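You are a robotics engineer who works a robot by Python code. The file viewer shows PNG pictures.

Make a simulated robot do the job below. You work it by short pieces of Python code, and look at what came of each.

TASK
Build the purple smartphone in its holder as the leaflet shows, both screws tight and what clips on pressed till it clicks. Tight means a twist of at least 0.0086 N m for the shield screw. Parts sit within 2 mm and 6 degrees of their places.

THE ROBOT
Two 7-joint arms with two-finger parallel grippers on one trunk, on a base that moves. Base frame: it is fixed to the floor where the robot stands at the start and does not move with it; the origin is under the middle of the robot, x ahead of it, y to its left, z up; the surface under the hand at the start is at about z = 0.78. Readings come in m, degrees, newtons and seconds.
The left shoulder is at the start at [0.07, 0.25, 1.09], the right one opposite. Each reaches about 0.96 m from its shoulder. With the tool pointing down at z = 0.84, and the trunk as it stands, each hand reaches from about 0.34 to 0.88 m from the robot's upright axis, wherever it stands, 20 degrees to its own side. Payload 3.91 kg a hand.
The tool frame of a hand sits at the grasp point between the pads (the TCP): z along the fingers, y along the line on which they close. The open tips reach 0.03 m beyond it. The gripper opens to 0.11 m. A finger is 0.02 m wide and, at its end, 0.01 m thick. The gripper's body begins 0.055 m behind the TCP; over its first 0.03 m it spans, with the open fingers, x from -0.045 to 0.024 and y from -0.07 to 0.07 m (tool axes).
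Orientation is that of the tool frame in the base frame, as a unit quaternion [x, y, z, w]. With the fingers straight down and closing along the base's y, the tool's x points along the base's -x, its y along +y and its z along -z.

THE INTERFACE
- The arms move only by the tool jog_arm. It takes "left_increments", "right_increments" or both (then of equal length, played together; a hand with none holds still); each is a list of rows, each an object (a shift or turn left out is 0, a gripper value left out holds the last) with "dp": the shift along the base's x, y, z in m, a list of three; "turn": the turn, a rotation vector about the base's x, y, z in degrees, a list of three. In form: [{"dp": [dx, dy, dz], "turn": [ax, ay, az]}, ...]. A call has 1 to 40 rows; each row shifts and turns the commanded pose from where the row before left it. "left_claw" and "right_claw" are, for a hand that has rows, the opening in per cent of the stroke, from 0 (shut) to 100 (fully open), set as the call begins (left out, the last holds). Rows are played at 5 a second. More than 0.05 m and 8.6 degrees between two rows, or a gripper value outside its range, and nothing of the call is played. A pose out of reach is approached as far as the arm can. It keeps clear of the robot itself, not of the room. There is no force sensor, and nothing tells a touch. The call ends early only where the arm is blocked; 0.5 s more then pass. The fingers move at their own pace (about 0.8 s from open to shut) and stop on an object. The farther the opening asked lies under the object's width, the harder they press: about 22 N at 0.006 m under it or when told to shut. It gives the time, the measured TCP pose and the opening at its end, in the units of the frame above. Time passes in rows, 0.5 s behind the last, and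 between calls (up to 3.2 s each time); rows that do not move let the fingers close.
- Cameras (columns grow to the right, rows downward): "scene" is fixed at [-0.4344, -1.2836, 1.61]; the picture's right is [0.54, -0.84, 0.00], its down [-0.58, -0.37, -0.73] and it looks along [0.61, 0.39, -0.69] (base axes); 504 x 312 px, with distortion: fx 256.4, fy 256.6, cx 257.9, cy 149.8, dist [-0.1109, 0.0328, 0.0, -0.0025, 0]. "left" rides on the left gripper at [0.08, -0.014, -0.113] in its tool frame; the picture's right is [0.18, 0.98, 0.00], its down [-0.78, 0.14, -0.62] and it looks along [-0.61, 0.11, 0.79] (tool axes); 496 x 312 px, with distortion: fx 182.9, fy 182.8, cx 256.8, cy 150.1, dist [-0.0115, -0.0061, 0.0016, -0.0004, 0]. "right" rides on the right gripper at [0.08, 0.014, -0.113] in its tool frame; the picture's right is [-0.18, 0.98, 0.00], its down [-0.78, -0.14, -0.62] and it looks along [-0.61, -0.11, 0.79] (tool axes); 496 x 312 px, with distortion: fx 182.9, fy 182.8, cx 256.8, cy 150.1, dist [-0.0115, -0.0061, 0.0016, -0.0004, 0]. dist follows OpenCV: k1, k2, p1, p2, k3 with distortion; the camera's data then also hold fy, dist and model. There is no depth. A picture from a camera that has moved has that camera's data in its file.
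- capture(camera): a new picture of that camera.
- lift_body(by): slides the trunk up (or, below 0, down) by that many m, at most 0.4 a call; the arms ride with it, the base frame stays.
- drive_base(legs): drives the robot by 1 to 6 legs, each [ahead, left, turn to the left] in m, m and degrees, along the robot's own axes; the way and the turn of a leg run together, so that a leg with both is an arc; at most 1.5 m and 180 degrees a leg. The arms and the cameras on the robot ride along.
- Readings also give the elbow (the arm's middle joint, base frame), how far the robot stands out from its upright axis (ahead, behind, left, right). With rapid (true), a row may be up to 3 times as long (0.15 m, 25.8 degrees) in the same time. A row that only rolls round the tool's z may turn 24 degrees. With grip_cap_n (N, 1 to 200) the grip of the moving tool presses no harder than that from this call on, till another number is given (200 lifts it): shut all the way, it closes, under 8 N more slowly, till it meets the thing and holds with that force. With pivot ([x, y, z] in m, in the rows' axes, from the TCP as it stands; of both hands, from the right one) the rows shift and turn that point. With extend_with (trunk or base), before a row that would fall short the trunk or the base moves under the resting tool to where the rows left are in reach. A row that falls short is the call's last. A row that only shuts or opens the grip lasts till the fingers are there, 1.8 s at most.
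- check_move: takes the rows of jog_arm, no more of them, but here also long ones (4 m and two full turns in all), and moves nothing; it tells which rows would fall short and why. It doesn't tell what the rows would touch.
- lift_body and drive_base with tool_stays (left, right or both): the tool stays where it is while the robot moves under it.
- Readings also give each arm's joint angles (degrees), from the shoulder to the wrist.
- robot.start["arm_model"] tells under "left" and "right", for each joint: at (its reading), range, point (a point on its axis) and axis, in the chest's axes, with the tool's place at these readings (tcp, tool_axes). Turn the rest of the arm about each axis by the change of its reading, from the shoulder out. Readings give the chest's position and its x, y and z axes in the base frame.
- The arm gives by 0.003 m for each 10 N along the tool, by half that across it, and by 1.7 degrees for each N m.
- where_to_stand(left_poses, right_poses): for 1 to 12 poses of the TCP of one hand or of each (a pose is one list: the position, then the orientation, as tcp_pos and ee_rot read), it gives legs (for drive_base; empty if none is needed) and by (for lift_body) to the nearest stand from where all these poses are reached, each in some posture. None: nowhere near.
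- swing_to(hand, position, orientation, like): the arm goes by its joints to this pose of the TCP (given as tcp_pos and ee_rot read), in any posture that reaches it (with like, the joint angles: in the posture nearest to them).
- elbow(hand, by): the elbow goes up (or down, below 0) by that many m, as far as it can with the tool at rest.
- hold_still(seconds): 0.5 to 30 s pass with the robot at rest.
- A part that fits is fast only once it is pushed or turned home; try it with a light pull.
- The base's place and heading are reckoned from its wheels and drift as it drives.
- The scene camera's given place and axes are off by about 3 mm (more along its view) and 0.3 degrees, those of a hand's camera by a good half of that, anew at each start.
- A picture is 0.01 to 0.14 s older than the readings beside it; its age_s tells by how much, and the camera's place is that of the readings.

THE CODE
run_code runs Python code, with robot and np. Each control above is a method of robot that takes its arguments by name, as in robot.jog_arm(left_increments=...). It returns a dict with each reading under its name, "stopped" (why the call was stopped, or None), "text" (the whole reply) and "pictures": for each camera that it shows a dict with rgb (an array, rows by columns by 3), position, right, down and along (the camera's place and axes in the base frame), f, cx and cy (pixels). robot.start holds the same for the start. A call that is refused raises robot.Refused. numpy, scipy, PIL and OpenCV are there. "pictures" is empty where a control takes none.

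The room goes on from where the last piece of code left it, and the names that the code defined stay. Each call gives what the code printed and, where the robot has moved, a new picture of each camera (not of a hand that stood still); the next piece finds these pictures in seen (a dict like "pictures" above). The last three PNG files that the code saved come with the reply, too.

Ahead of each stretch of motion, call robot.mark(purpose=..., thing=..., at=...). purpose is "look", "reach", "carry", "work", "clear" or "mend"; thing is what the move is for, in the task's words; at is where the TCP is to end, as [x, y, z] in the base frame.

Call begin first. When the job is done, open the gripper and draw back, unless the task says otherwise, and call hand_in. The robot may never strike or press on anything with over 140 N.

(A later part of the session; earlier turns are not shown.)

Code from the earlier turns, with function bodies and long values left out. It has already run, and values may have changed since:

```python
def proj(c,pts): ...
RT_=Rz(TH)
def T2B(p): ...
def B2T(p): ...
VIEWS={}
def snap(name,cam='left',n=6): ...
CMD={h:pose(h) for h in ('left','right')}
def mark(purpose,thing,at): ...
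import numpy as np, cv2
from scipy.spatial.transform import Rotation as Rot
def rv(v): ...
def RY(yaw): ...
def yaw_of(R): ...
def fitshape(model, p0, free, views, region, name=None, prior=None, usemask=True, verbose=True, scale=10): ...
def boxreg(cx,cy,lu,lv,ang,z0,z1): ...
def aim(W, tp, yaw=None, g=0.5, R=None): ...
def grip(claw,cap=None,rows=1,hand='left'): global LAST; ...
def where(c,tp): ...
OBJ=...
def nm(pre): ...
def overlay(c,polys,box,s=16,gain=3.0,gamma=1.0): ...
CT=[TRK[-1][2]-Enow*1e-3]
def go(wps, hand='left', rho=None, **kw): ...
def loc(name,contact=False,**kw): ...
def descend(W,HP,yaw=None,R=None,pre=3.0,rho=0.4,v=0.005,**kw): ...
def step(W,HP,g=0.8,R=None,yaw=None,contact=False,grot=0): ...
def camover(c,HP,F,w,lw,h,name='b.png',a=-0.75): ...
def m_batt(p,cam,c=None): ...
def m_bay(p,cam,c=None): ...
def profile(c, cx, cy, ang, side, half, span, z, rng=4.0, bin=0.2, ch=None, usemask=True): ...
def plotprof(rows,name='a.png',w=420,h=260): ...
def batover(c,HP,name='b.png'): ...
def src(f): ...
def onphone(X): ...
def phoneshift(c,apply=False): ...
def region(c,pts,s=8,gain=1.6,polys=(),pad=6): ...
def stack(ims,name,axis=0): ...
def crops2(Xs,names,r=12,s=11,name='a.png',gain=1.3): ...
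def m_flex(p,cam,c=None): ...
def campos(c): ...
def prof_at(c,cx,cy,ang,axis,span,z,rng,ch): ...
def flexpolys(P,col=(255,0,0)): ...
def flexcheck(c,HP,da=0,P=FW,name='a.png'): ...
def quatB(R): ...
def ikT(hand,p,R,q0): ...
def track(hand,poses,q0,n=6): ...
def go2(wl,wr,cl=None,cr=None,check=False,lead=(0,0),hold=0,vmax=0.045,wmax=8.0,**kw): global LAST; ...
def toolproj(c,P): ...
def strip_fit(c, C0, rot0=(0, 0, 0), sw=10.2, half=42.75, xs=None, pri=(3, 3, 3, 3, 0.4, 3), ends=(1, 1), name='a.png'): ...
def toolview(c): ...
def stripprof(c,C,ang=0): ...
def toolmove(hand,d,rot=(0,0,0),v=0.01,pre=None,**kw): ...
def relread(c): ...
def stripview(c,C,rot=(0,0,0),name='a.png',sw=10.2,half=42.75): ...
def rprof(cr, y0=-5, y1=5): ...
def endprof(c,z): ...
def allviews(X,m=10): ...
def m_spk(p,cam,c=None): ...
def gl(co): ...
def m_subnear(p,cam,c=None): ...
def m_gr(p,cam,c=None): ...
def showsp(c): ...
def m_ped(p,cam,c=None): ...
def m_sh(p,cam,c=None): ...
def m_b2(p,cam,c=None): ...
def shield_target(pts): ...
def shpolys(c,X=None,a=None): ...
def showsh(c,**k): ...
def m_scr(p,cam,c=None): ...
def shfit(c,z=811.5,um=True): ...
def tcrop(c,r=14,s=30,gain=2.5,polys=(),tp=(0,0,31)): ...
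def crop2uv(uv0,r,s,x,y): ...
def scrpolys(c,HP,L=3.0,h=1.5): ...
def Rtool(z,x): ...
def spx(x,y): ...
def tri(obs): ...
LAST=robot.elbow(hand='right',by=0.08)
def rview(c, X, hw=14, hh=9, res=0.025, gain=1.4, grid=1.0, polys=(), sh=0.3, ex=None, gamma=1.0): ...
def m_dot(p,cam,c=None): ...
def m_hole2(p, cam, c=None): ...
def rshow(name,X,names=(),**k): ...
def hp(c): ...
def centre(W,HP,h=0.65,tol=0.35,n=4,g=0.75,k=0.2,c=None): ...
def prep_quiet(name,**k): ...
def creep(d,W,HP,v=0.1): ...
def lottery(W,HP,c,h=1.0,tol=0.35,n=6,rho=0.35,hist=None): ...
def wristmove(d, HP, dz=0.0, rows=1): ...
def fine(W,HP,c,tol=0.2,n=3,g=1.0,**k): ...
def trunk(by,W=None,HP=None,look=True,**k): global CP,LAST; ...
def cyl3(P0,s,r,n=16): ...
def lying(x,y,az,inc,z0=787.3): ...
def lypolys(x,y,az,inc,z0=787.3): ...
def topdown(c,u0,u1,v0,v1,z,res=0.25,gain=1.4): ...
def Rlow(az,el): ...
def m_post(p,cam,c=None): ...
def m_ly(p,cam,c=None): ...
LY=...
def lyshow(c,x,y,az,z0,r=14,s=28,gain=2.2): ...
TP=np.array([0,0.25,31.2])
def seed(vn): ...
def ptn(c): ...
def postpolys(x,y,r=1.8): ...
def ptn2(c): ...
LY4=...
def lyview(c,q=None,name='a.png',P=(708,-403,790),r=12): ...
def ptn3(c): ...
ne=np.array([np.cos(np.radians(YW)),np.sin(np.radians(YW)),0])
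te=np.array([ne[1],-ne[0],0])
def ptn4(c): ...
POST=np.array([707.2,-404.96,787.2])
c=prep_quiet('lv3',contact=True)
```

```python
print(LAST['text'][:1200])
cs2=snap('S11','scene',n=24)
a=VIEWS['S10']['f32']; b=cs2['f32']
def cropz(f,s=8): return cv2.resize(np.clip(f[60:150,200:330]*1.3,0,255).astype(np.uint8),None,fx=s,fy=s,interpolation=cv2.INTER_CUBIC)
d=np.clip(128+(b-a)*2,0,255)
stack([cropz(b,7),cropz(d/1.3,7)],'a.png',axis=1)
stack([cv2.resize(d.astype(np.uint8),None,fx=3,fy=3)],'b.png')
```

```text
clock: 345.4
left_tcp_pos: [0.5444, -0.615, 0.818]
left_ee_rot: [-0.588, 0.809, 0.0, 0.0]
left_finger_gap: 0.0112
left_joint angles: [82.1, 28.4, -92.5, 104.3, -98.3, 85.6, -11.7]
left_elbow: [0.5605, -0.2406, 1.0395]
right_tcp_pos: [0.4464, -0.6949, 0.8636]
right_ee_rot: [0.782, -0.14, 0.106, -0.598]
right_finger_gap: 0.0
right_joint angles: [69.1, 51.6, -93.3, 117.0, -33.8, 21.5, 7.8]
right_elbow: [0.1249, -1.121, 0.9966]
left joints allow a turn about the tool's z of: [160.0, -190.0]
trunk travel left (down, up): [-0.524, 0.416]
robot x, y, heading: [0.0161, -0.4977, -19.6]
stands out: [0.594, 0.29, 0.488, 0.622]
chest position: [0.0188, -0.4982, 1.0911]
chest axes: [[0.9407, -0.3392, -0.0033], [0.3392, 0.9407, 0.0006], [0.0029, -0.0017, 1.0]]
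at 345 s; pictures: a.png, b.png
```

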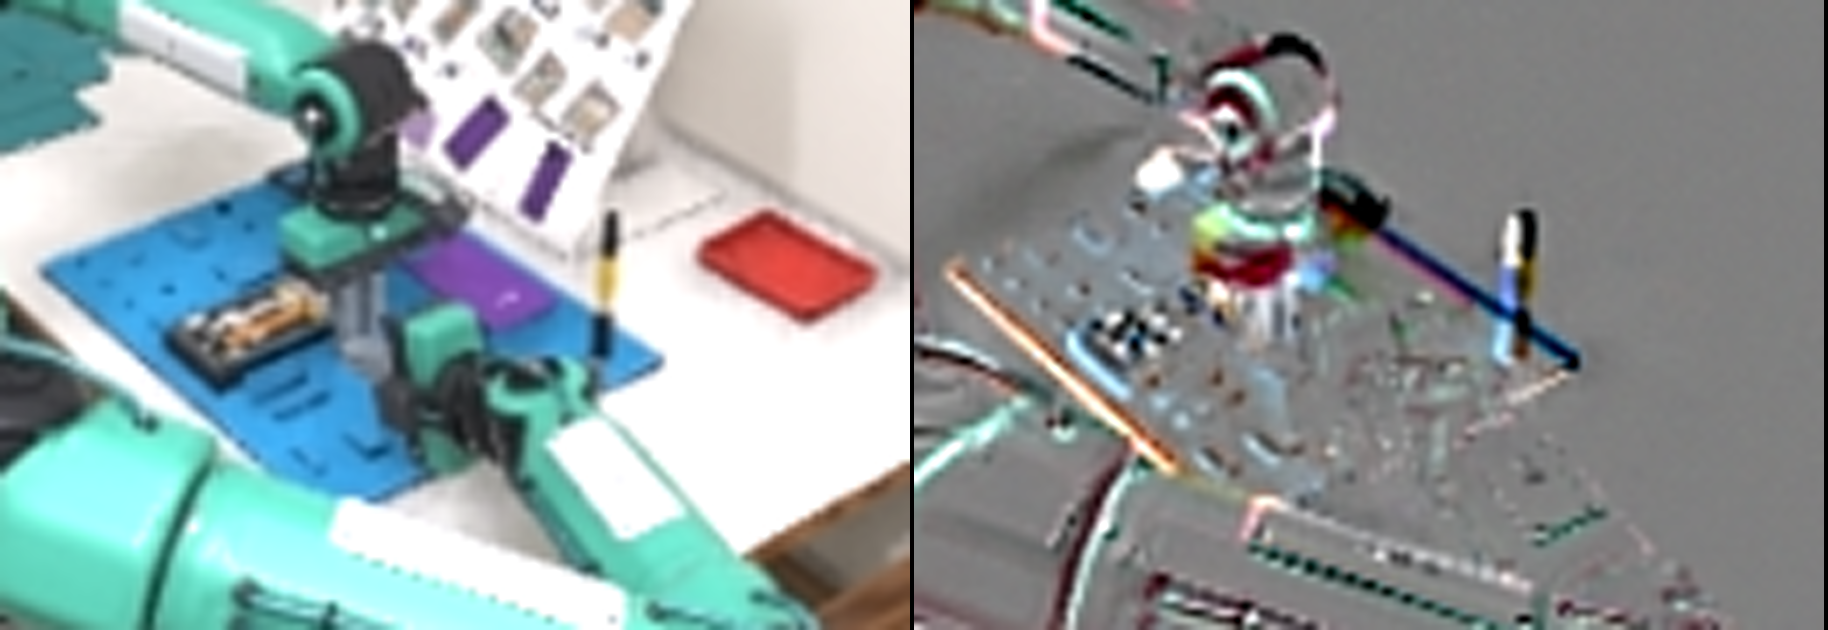

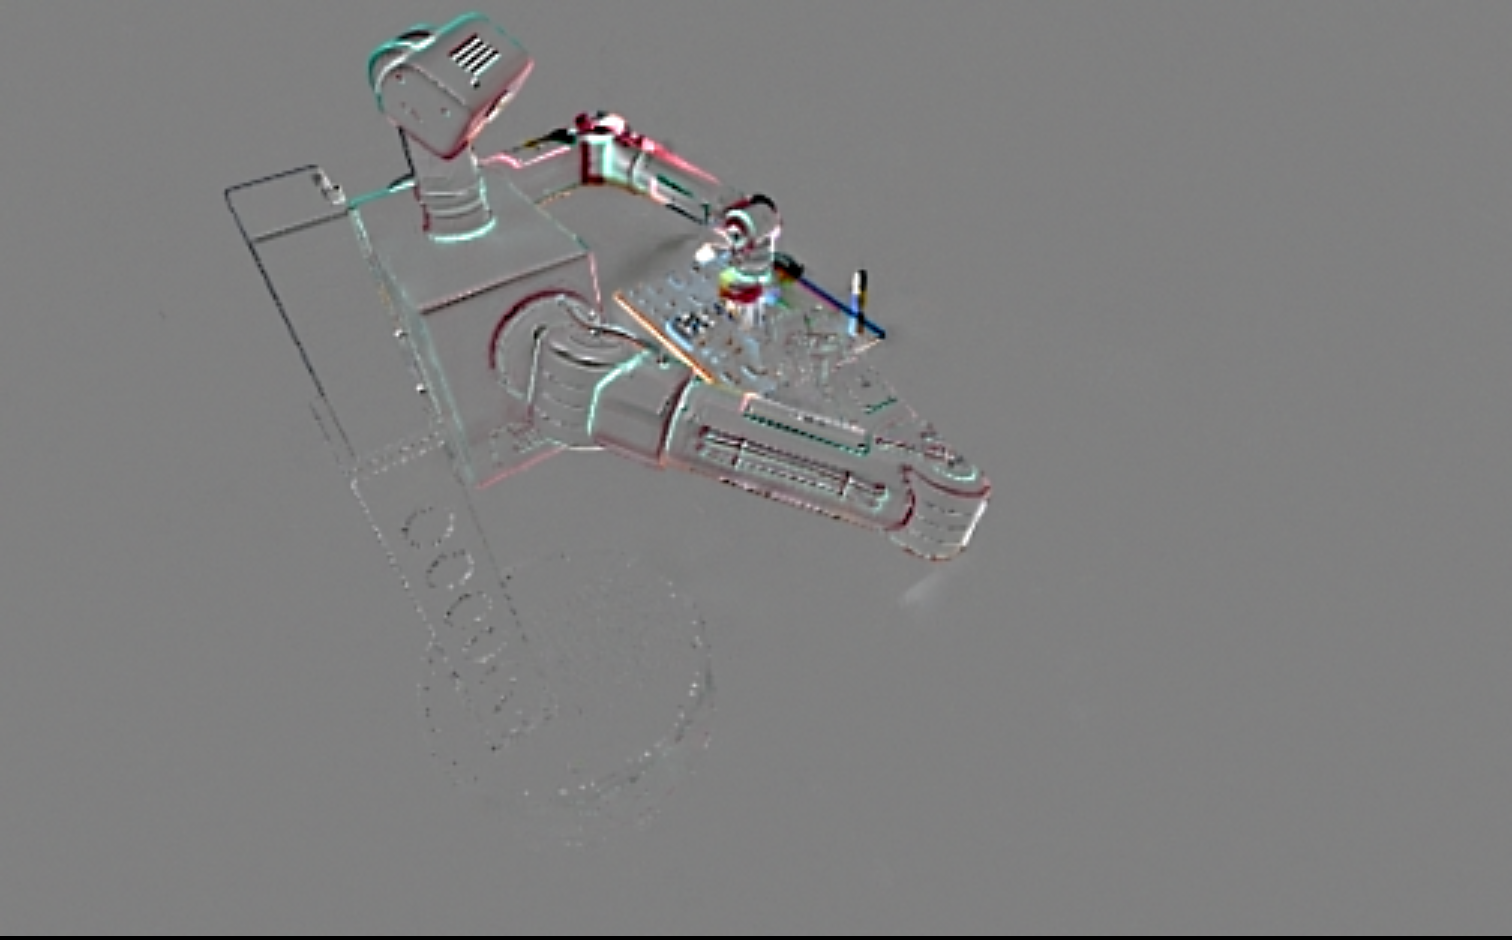

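```python
OT=np.array([8.5e-3,0.9e-3,0])
def pose(hand='left',r=None):
    r=r or LAST
    return B2T(r[hand+'_tcp_pos'])-OT, RT_.T@Rot.from_quat(r[hand+'_ee_rot']).as_matrix()
def camT(c):
    c=dict(c)
    for k in ['position','right','down','along']: c[k]=B2T(c[k])
    c['position']=c['position']-OT
    return c
def mark(purpose,thing,at): robot.mark(purpose=purpose,thing=thing,at=[float(x) for x in T2B(np.array(at)+OT)])
def reframe(d):
    # the mat moved on by d (mm): shift the frame with it
    global OT
    d=np.r_[d[:2],0]*1e-3; OT=OT+d; CT[0]=CT[0]-d
    for h in CMD: CMD[h]=(CMD[h][0]-d,CMD[h][1])
d0=OT.copy(); OT=OT*0; reframe(d0*1e3)
print(pose is globals()['pose'], loc.__globals__ is globals())
c=loc('lv4',n=12,contact=True); ptn4(c)
q=fitshape(m_post,dict(x=706.9,y=-405,r=1.8,z=795.9),['x','y'],['lv4'],boxreg(706.5,-405.8,5,4,0,787,793))
for k in ('lv1','s_126','s_127','lv2','lv4'):
    if k in VIEWS:
        v_=VIEWS[k]; print(k,((v_['p']-v_['tcp'])*1e3).round(2),Rot.from_matrix(v_['R']@v_['Rt'].T).as_rotvec(degrees=True).round(2))
lyview(c,LY4,r=16,P=(710,-402,790))
```

```text
True True
pose [ 713.14 -392.39  818.12] sd [0.13 0.07 0.11] n 15 rms px 0.30 d_read [-0.46 -0.36 -0.28 -0.01  0.05 -0.67] bad [('ped1', [0.1, -0.7])]
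  act-cmd [-0.17 -0.76 -1.07] deg [-0.02  0.03 -0.7 ] yaw 91.41 tool z [-0.0022 -0.0004 -1.    ] TIP [ 713.08 -392.4   788.12]
  off-mean [-1.79 -0.39  1.35]
toe edge n 2.05  near pad t 0.46  far finger out u 729.5  tips z 786.92 gap 0.0112 yaw 91.4 tz [-0.0022 -0.0004 -1.    ]
x=707.36(0.10) y=-405.11(0.12) rms 4.3
lv1 [-0.04 -0.94 -1.13] [-0.04 -0.1   0.  ]
s_127 [ 0.24 -0.91 -0.79] [0.03 0.02 0.02]
lv2 [-1.73 -0.13  0.3 ] [-0.03  0.03 -0.15]
lv4 [-0.27  0.22  0.12] [-0.02  0.13 -0.61]
at 345 s; pictures: a.png
```

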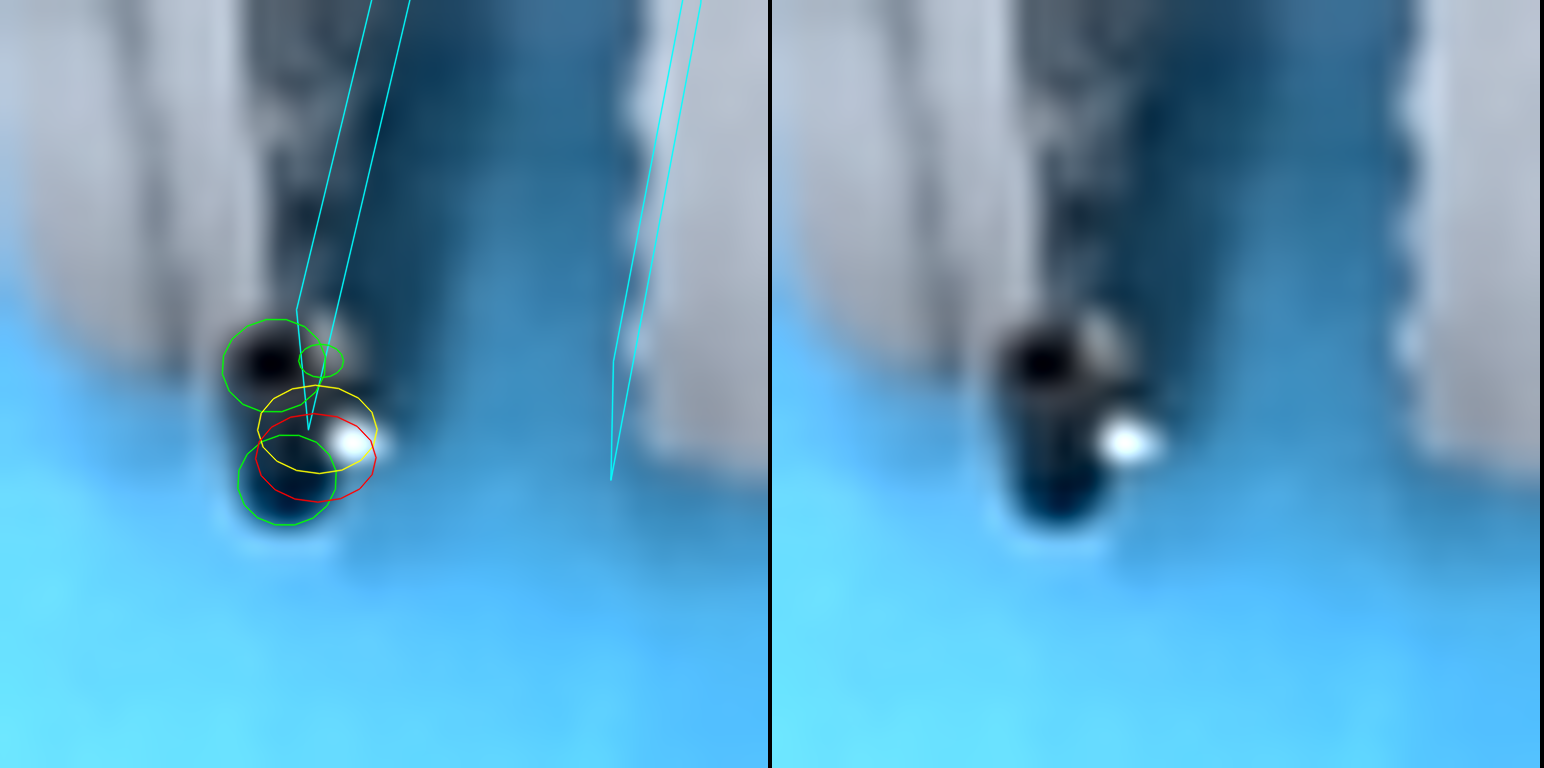

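```python
def reframe(d,th=0.0,P=None):
    # the mat moved on by d (mm) and turned by th (deg) about P: the frame goes with it
    global OT,RT_
    d=np.r_[d[:2],0]*1e-3; OT=OT+d; CT[0]=CT[0]-d
    for h in CMD: CMD[h]=(CMD[h][0]-d,CMD[h][1])
    if th:
        P=CMD['left'][0].copy() if P is None else np.array(P); P[2]=0; Q=rv([0,0,-th])
        RT_=RT_@Q.T; OT=Q@(OT+P)-P; CT[0]=Q@(CT[0]-P)+P
        for h in CMD: CMD[h]=(Q@(CMD[h][0]-P)+P,Q@CMD[h][1])
reframe([0.5,-0.6],0.63)
c=loc('lv5',n=12,contact=True); ptn4(c)
print(OBJ)
stack([topdown(VIEWS['lv1'],660,780,-440,-350,795,res=0.12,gain=1.8),topdown(VIEWS['Lb1'] if 'Lb1' in VIEWS else c,660,780,-440,-350,787,res=0.12,gain=2.2)],'a.png',axis=1)
ims=[]
for k in ('sh5','se1','se3','nd2'):
    ims.append(topdown(VIEWS[k],715,775,-400,-350,787,res=0.12,gain=2.4))
stack(ims,'b.png',axis=1)
```

```text
pose [ 713.12 -392.39  818.12] sd [0.12 0.07 0.11] n 15 rms px 0.31 d_read [ 0.01 -0.95 -0.28 -0.02  0.04 -0.06] bad [('scrD', [0.7, -0.1]), ('ped1', [0.1, -0.7]), ('Adeco1', [-0.7, -0.0])]
  act-cmd [ 0.47 -0.59 -0.  ] deg [-0.   -0.02  0.61] yaw 91.39 tool z [-0.002  -0.0004 -1.    ] TIP [ 713.06 -392.4   788.12]
  off-mean [-1.29 -0.97  1.35]
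toe edge n 2.05  near pad t 0.44  far finger out u 729.4  tips z 786.92 gap 0.0112 yaw 91.4 tz [-0.002  -0.0004 -1.    ]
{'cover': [806, 881, -452, -297, 799.8], 'deco': [680, 700, -513, -478, 796.3], 'phone': [596, 751, -372, -296, 808.4], 'mid': [806, 878, -292, -142, 799.5], 'batt': [630, 700, -362, -306, 809.9], 'spk': [606, 617, -353, -315, 812], 'flex': [628, 700, -350, -319, 810.5], 'shield': [702, 735, -366, -305, 811.15], 'fped': [604, 658, -433, -394, 794.8], 'shped': [633, 654, -513, -477, 794.8]}
at 345 s; pictures: a.png, b.png
```

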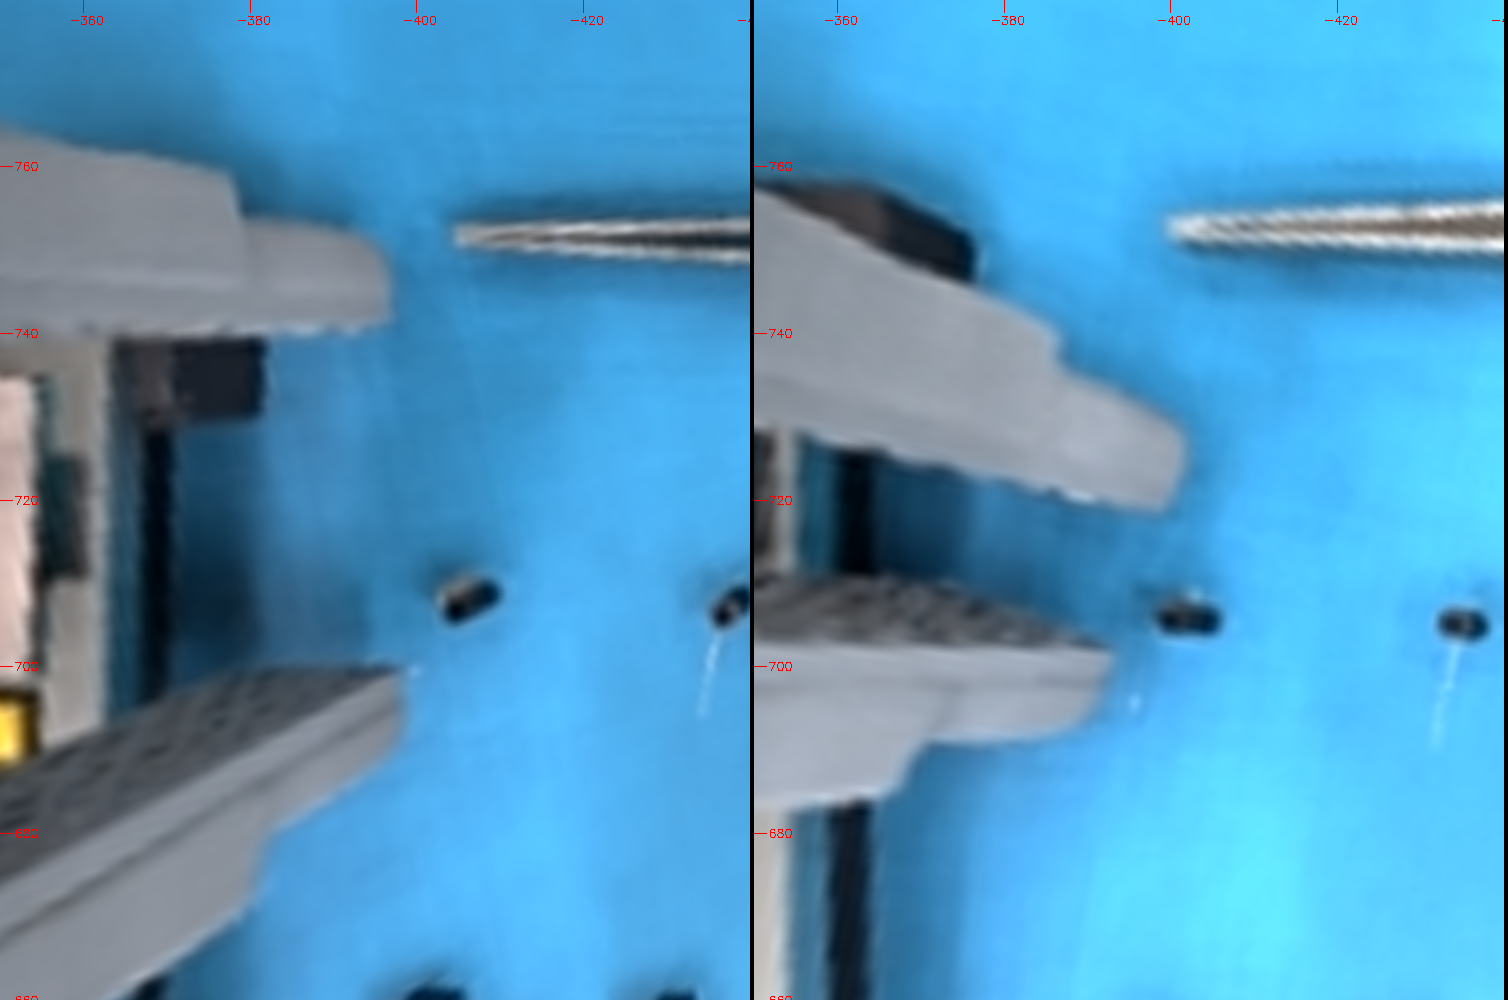

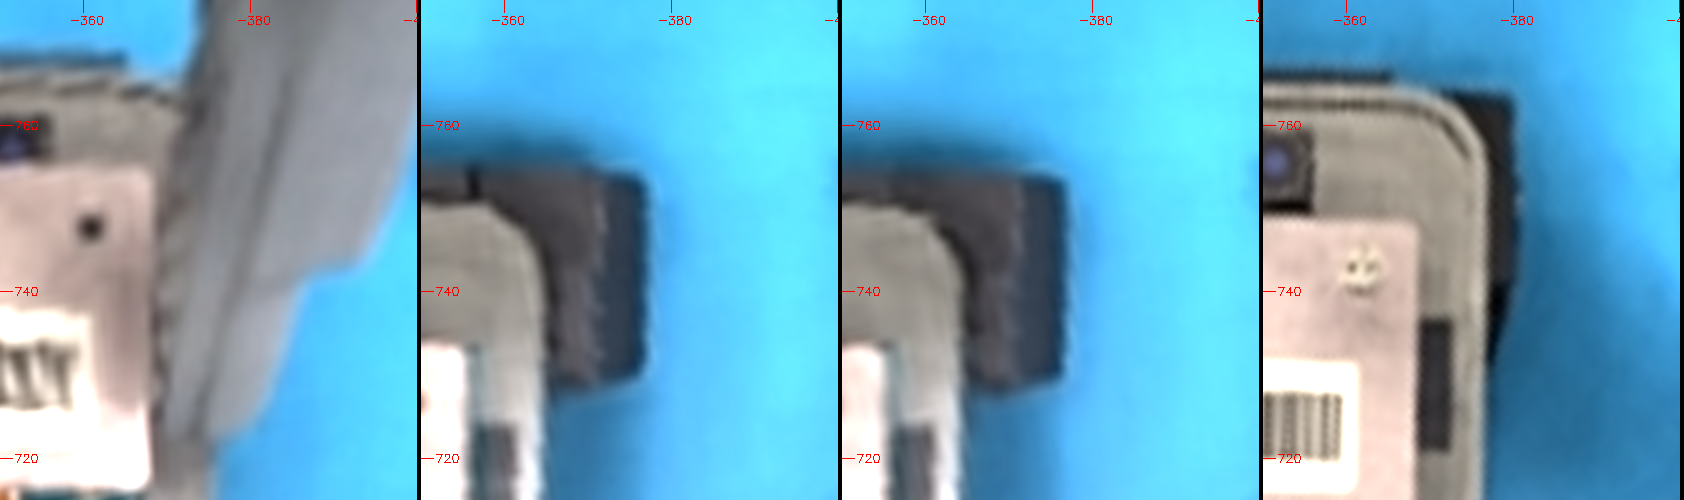

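```python
YW=102
ne=np.array([np.cos(np.radians(YW)),np.sin(np.radians(YW)),0]); te=np.array([ne[1],-ne[0],0])
p0,R0=CMD['left']; G0=58.0
W=POST+ne*(2.7+10.3)+te*(-3.0+G0/2); W[2]=802
p1,R1=aim(W,TP,yaw=YW); lag=np.array([-1.3,-0.9,1.3])*1e-3; p1=p1+lag
pa=p0+[0.001,0.0005,0.014]; pb=np.array([p1[0]-0.002,p0[1]+0.002,p1[2]+0.001])
p2=p1.copy(); p2[2]-=0.0115
mark('mend','dropped screw: lever it out of the post',p2)
go([(pa,None,0.008),(pb,RY(95),0.012),(p1,R1,0.006)],claw=G0/1.11,quiet=True)
c=loc('lw1',n=12); ptn4(c)
def farpad(c):
    P=where(c,[-10.3,0.25-c['gap']*500,31.2]); print('far pad heel corner',P.round(1))
farpad(c)
stack([topdown(c,690,780,-425,-355,795,res=0.1,gain=1.8)],'b.png')
```

```text
pose [ 729.81 -387.2   833.1 ] sd [0.14 0.1  0.15] n 12 rms px 0.22 d_read [ 1.56  0.34 -0.81  0.04 -0.02 -0.03] bad []
  act-cmd [ 0.94  0.49 -1.4 ] deg [-0.07 -0.06  0.27] yaw 102.27 tool z [ 0.0011 -0.0012 -1.    ] TIP [ 729.84 -387.23  803.1 ]
  off-mean [-0.36 -0.47 -0.05]
toe edge n 2.33  near pad t -3.32  far finger out u 772.3  tips z 801.90 gap 0.0578 yaw 102.3 tz [ 0.0011 -0.0012 -1.    ]
far pad heel corner [ 755.6 -371.1  801.9]
at 347 s; pictures: scene, left, b.png
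```

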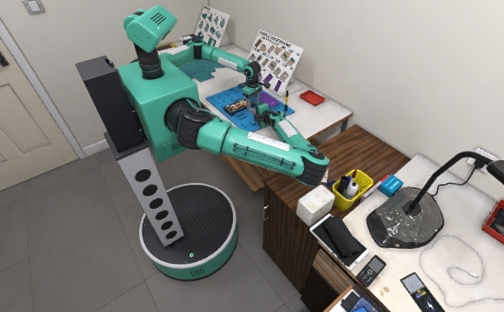

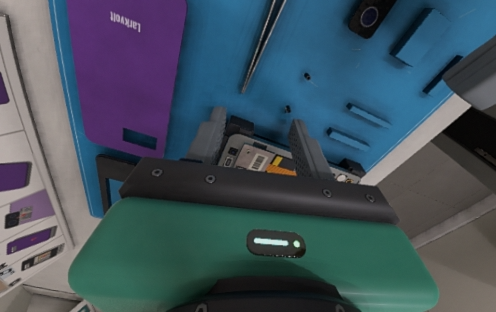

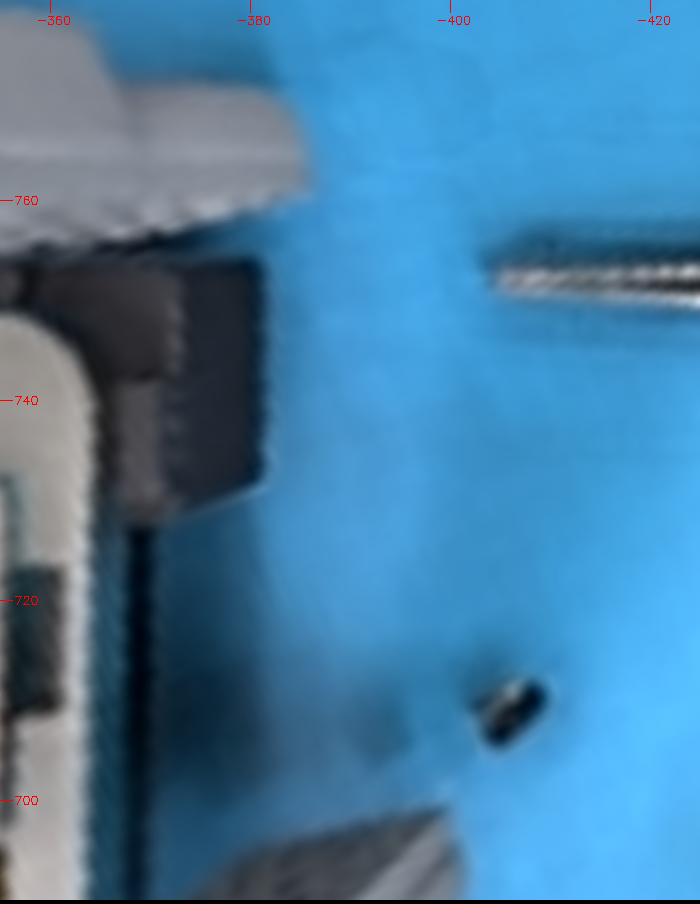

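```python
W=POST+ne*(2.4+10.3)+te*(-2.7+57.8/2); W[2]=788.3
c=descend(W,TP,yaw=YW,rho=0.4,pre=6); ptn4(c); farpad(c)
q=fitshape(m_post,dict(x=707.2,y=-405,r=1.8,z=795.9),['x','y'],[list(VIEWS)[-1]],boxreg(706.5,-405.8,5,4,0,787,793))
lyview(c,LY4,r=16,P=(710,-402,790))
```

```text
pose [ 730.55 -387.57  819.32] sd [0.13 0.09 0.15] n 12 rms px 0.39 d_read [ 1.14 -1.3  -0.93  0.07  0.06 -0.08] bad [('ped1', [1.3, -0.0]), ('Afped2', [0.4, -0.7]), ('Afped3', [0.7, 0.1])]
  act-cmd [ 0.14 -0.56 -0.18] deg [0.05 0.05 0.02] yaw 102.15 tool z [-0.0004  0.0002 -1.    ] TIP [ 730.54 -387.57  789.32]
  off-mean [-0.   -0.72 -0.16]
   -> point [ 730.29 -387.62  788.12] err [ 0.11 -0.53 -0.18] in tool [0.54 0.01 0.18] gap 0.0578
toe edge n 1.86  near pad t -2.71  far finger out u 772.9  tips z 788.12 gap 0.0578 yaw 102.2 tz [-0.0004  0.0002 -1.    ]
far pad heel corner [ 756.4 -371.5  788.1]
x=707.17(0.10) y=-405.05(0.10) rms 3.3
at 348 s; pictures: scene, left, a.png
```

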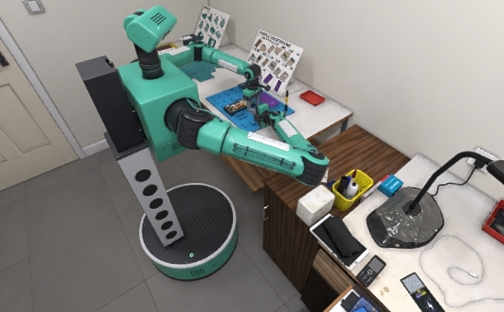

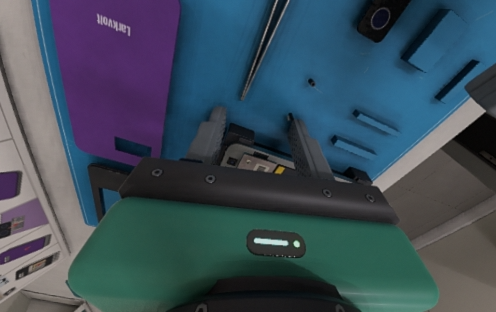

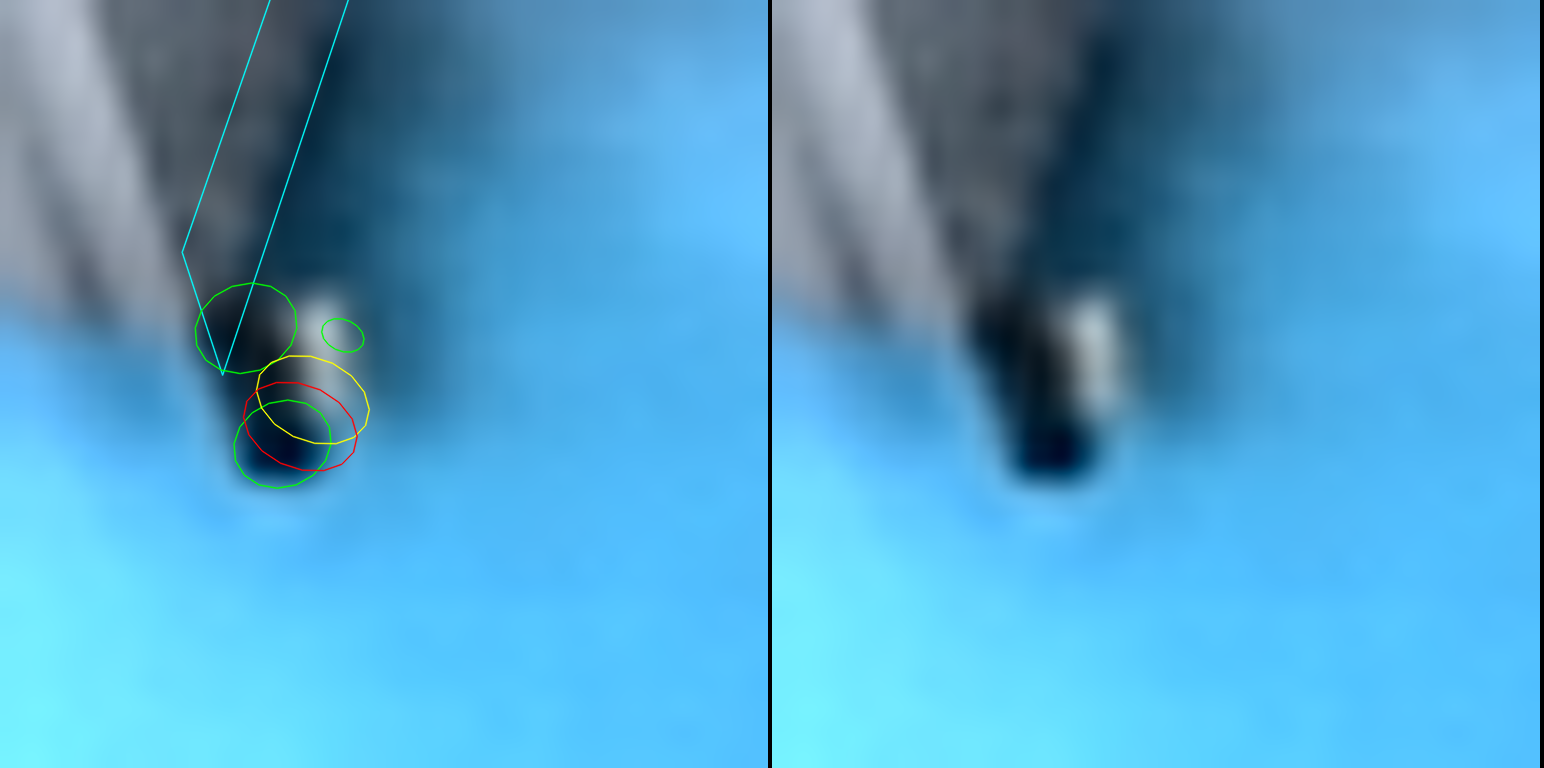

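```python
POST=np.array([707.17,-405.05,787.2])
W=POST+ne*(2.35+10.3)+te*(-2.7+57.8/2); W[2]=786.6
c=step(W,TP,g=0.8,contact=True); ptn4(c); farpad(c)
```

```text
pose [ 730.76 -387.4   818.24] sd [0.14 0.08 0.15] n 12 rms px 0.35 d_read [ 1.56 -0.29  0.65  0.05  0.1  -0.07] bad [('Afped2', [0.4, -0.7]), ('Afped3', [1.0, 0.4])]
  act-cmd [ 0.31 -0.14  0.44] deg [-0.03  0.03 -0.02] yaw 102.13 tool z [-0.001  -0.0003 -1.    ] TIP [ 730.73 -387.41  788.24]
  off-mean [ 0.34 -0.86  0.38]
   -> point [ 730.48 -387.47  787.05] err [ 0.32 -0.24  0.45] gap 0.0578
toe edge n 2.05  near pad t -2.44  far finger out u 773.1  tips z 787.05 gap 0.0578 yaw 102.1 tz [-0.001  -0.0003 -1.    ]
far pad heel corner [ 756.6 -371.3  787. ]
at 348 s; pictures: scene
```

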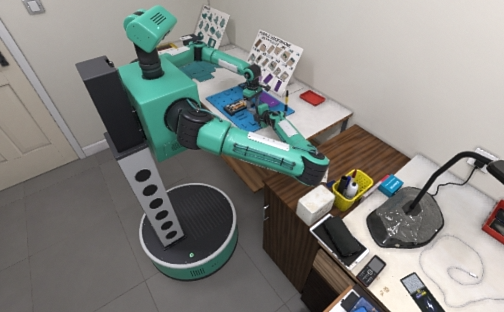

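```python
grip(39.5,200,rows=4)
c=loc('lw2',n=12,contact=True); ptn4(c); farpad(c); lyview(c,LY4,r=16,P=(710,-402,790))
cr=rshow('R43',[710,-404,790],hw=16,hh=10)
```

```text
t=354.1 gap 0.0513 None
pose [ 731.34 -387.08  818.22] sd [0.12 0.08 0.15] n 12 rms px 0.29 d_read [ 1.68 -0.44 -0.29  0.04  0.01 -0.03] bad []
  act-cmd [ 0.58  0.32 -0.03] deg [ 0.02 -0.1  -0.34] yaw 101.79 tool z [ 0.0007  0.     -1.    ] TIP [ 731.36 -387.08  788.22]
  off-mean [ 0.91 -0.54  0.36]
toe edge n 2.25  near pad t 1.50  far finger out u 770.6  tips z 787.02 gap 0.0513 yaw 101.8 tz [ 0.0007  0.     -1.    ]
far pad heel corner [ 754.1 -371.8  787. ]
at 356 s; pictures: scene, left, a.png, b.png
```

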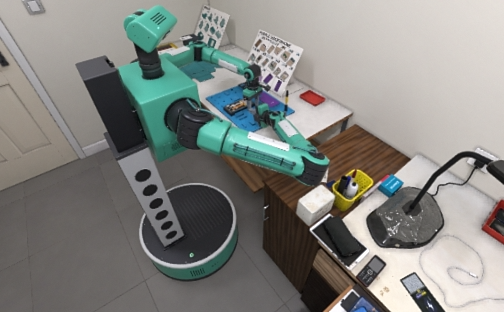

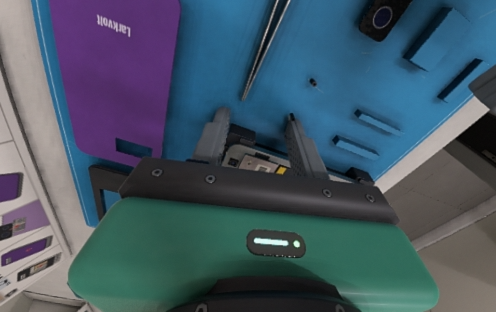

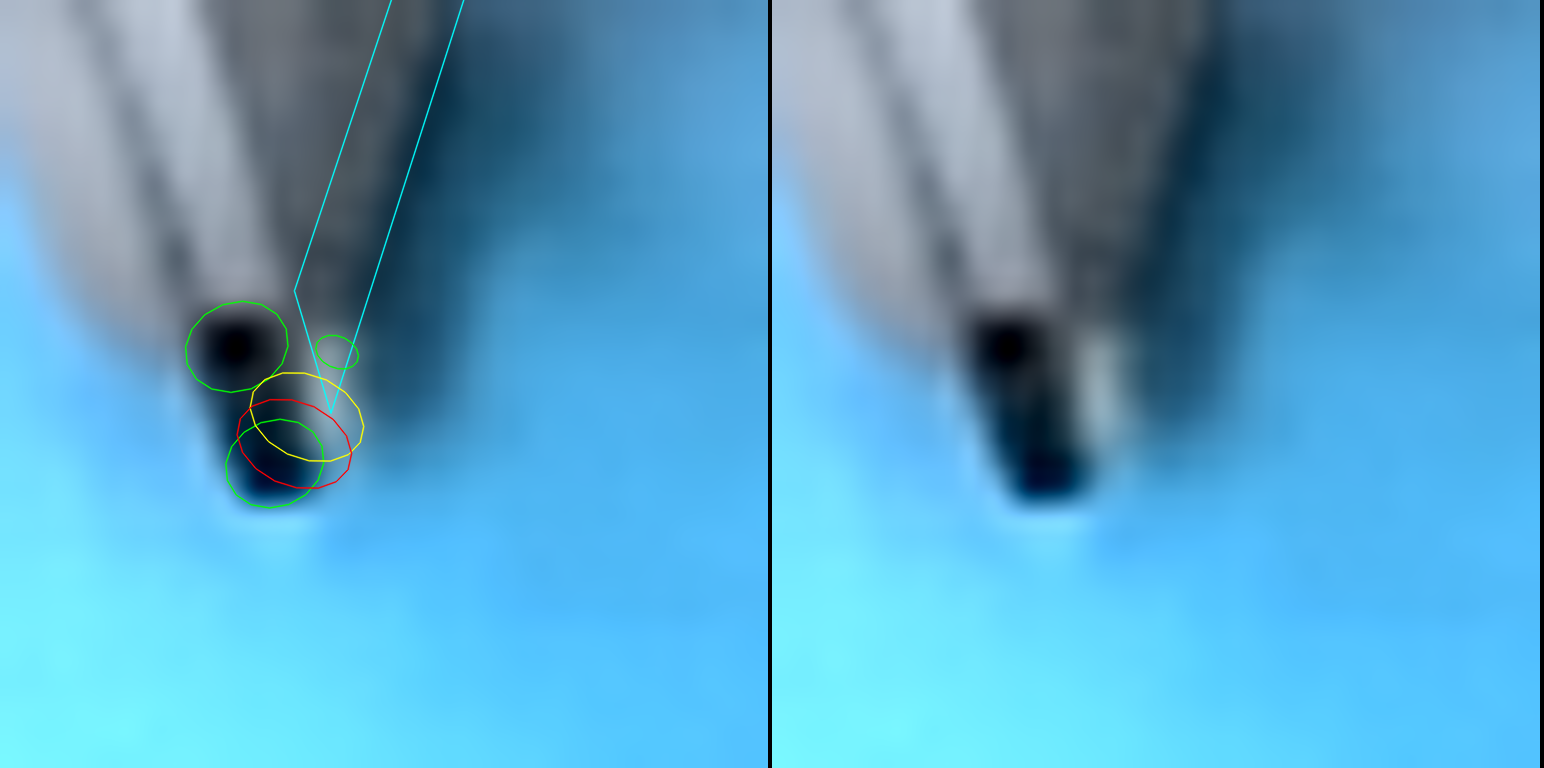

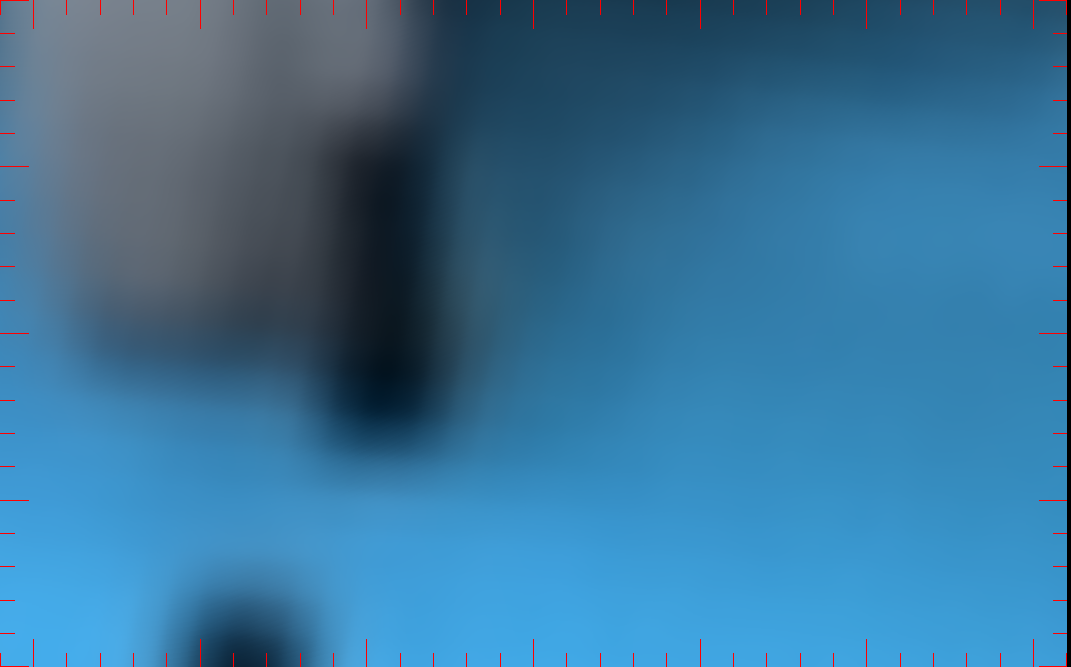

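```python
ks=list(VIEWS.keys()); i0=ks.index('sh7'); print(ks[i0:ks.index('bk1')])
sel=[k for k in ks[i0:ks.index('bk1')] if VIEWS[k]['cam']=='left' and not k.startswith(('s_','t_'))]
ims=[]
for k in sel:
    c_=VIEWS[k]; uv=proj(c_,np.array([708,-404,790])*1e-3).round().astype(int); r=10
    if not(r<uv[0]<496-r and r<uv[1]<312-r): continue
    im=overlay(c_,[],(uv[0]-r,uv[1]-r,uv[0]+r,uv[1]+r),s=14,gain=2.0,gamma=0.9).copy()
    cv2.putText(im,k+' y%.0f'%(yaw_of(c_['Rt'])),(4,16),0,0.5,(255,255,0),1); ims.append(im)
print(len(ims))
while len(ims)%6: ims.append(np.zeros_like(ims[0]))
stack([np.concatenate(ims[i:i+6],1) for i in range(0,len(ims),6)],'a.png')
```

```text
['sh7', 'sc1', 'd_94', 'sc2', 'sc3', 'sc4', 'R20', 'sc5', 'sd1', 'd_95', 's_96', 'sd2', 'sd3', 'S9', 'R21', 'R22', 'se1', 'R23', 'd_97', 'R24', 's_98', 'R25', 's_99', 's_100', 's_101', 's_102', 's_103', 's_104', 's_105', 's_106', 's_107', 's_108', 's_109', 's_110', 's_111', 's_112', 't_113', 'R26', 's_114', 'R27', 's_115', 'R28', 'se2', 'se3', 'R29', 'rc_1', 'd_116', 's_117', 'R30', 's_118', 'rc_2', 'R31', 'rc_3', 'R32', 'rc_4', 'rc_5', 'd_119', 's_120', 'rc_6', 'R33', 's_121', 's_122', 'Rblk', 'Lblk']
24
at 356 s; pictures: a.png
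```

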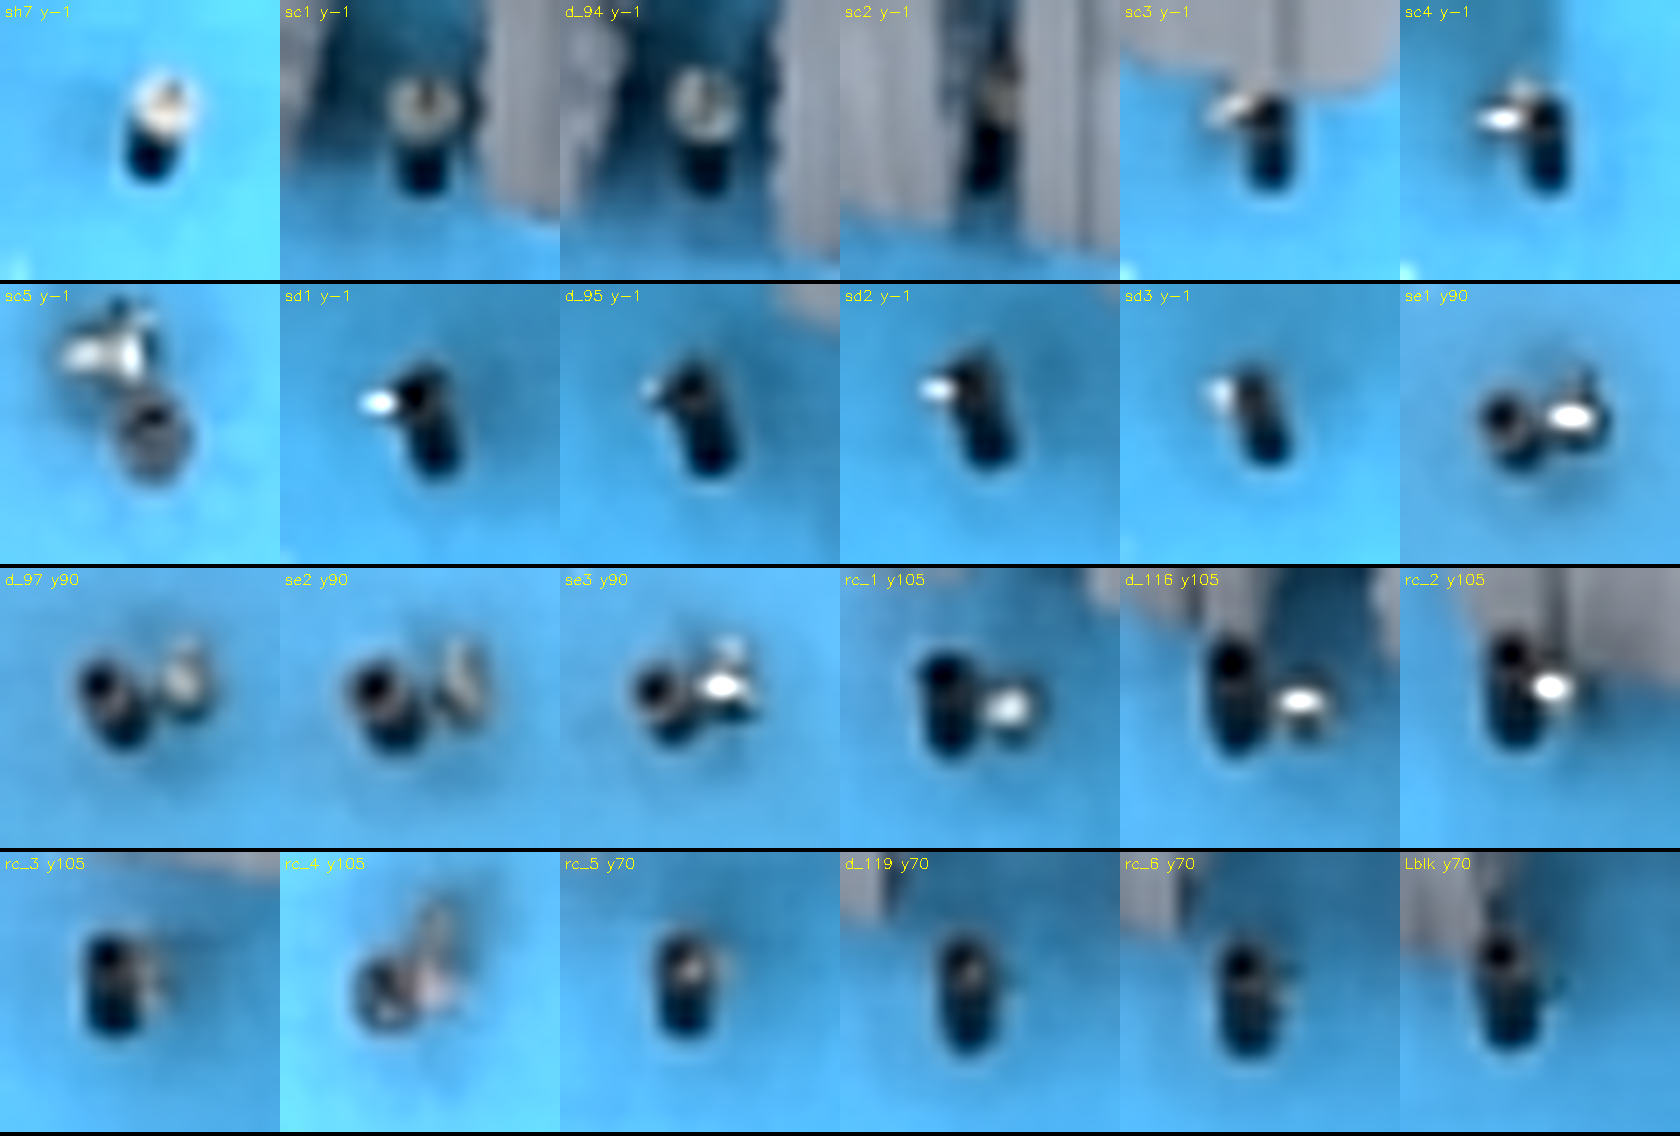

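```python
ims=[]
for k,q in (('sc5',LY),('rc_4',LY4)):
    c_=VIEWS[k]; print(k,c_['position']*1e3)
    im=topdown(c_,701,717,-411,-395,789.1,res=0.02,gain=2.0)
    def pt(P,c_=c_):
        o=c_['position']*1e3; P=np.array(P); t=(789.1-o[2])/(P[:,2]-o[2]); Q=o+(P-o)*t[:,None]; return np.c_[(-395-Q[:,1])/0.02,(717-Q[:,0])/0.02]
    im2=im.copy()
    for P,col in lypolys(q['x'],q['y'],q['az'],20,787.0)+postpolys(q['px'],q['py']): cv2.polylines(im2,[np.round(pt(P)).astype(np.int32)],True,col,1,cv2.LINE_AA)
    ims.append(np.concatenate([im,im2],1))
stack(ims,'a.png')
```

```text
sc5 [ 700.46258397 -404.44445778  950.88603407]
rc_4 [ 714.04108626 -404.25932218  962.35030717]
at 356 s; pictures: a.png
```

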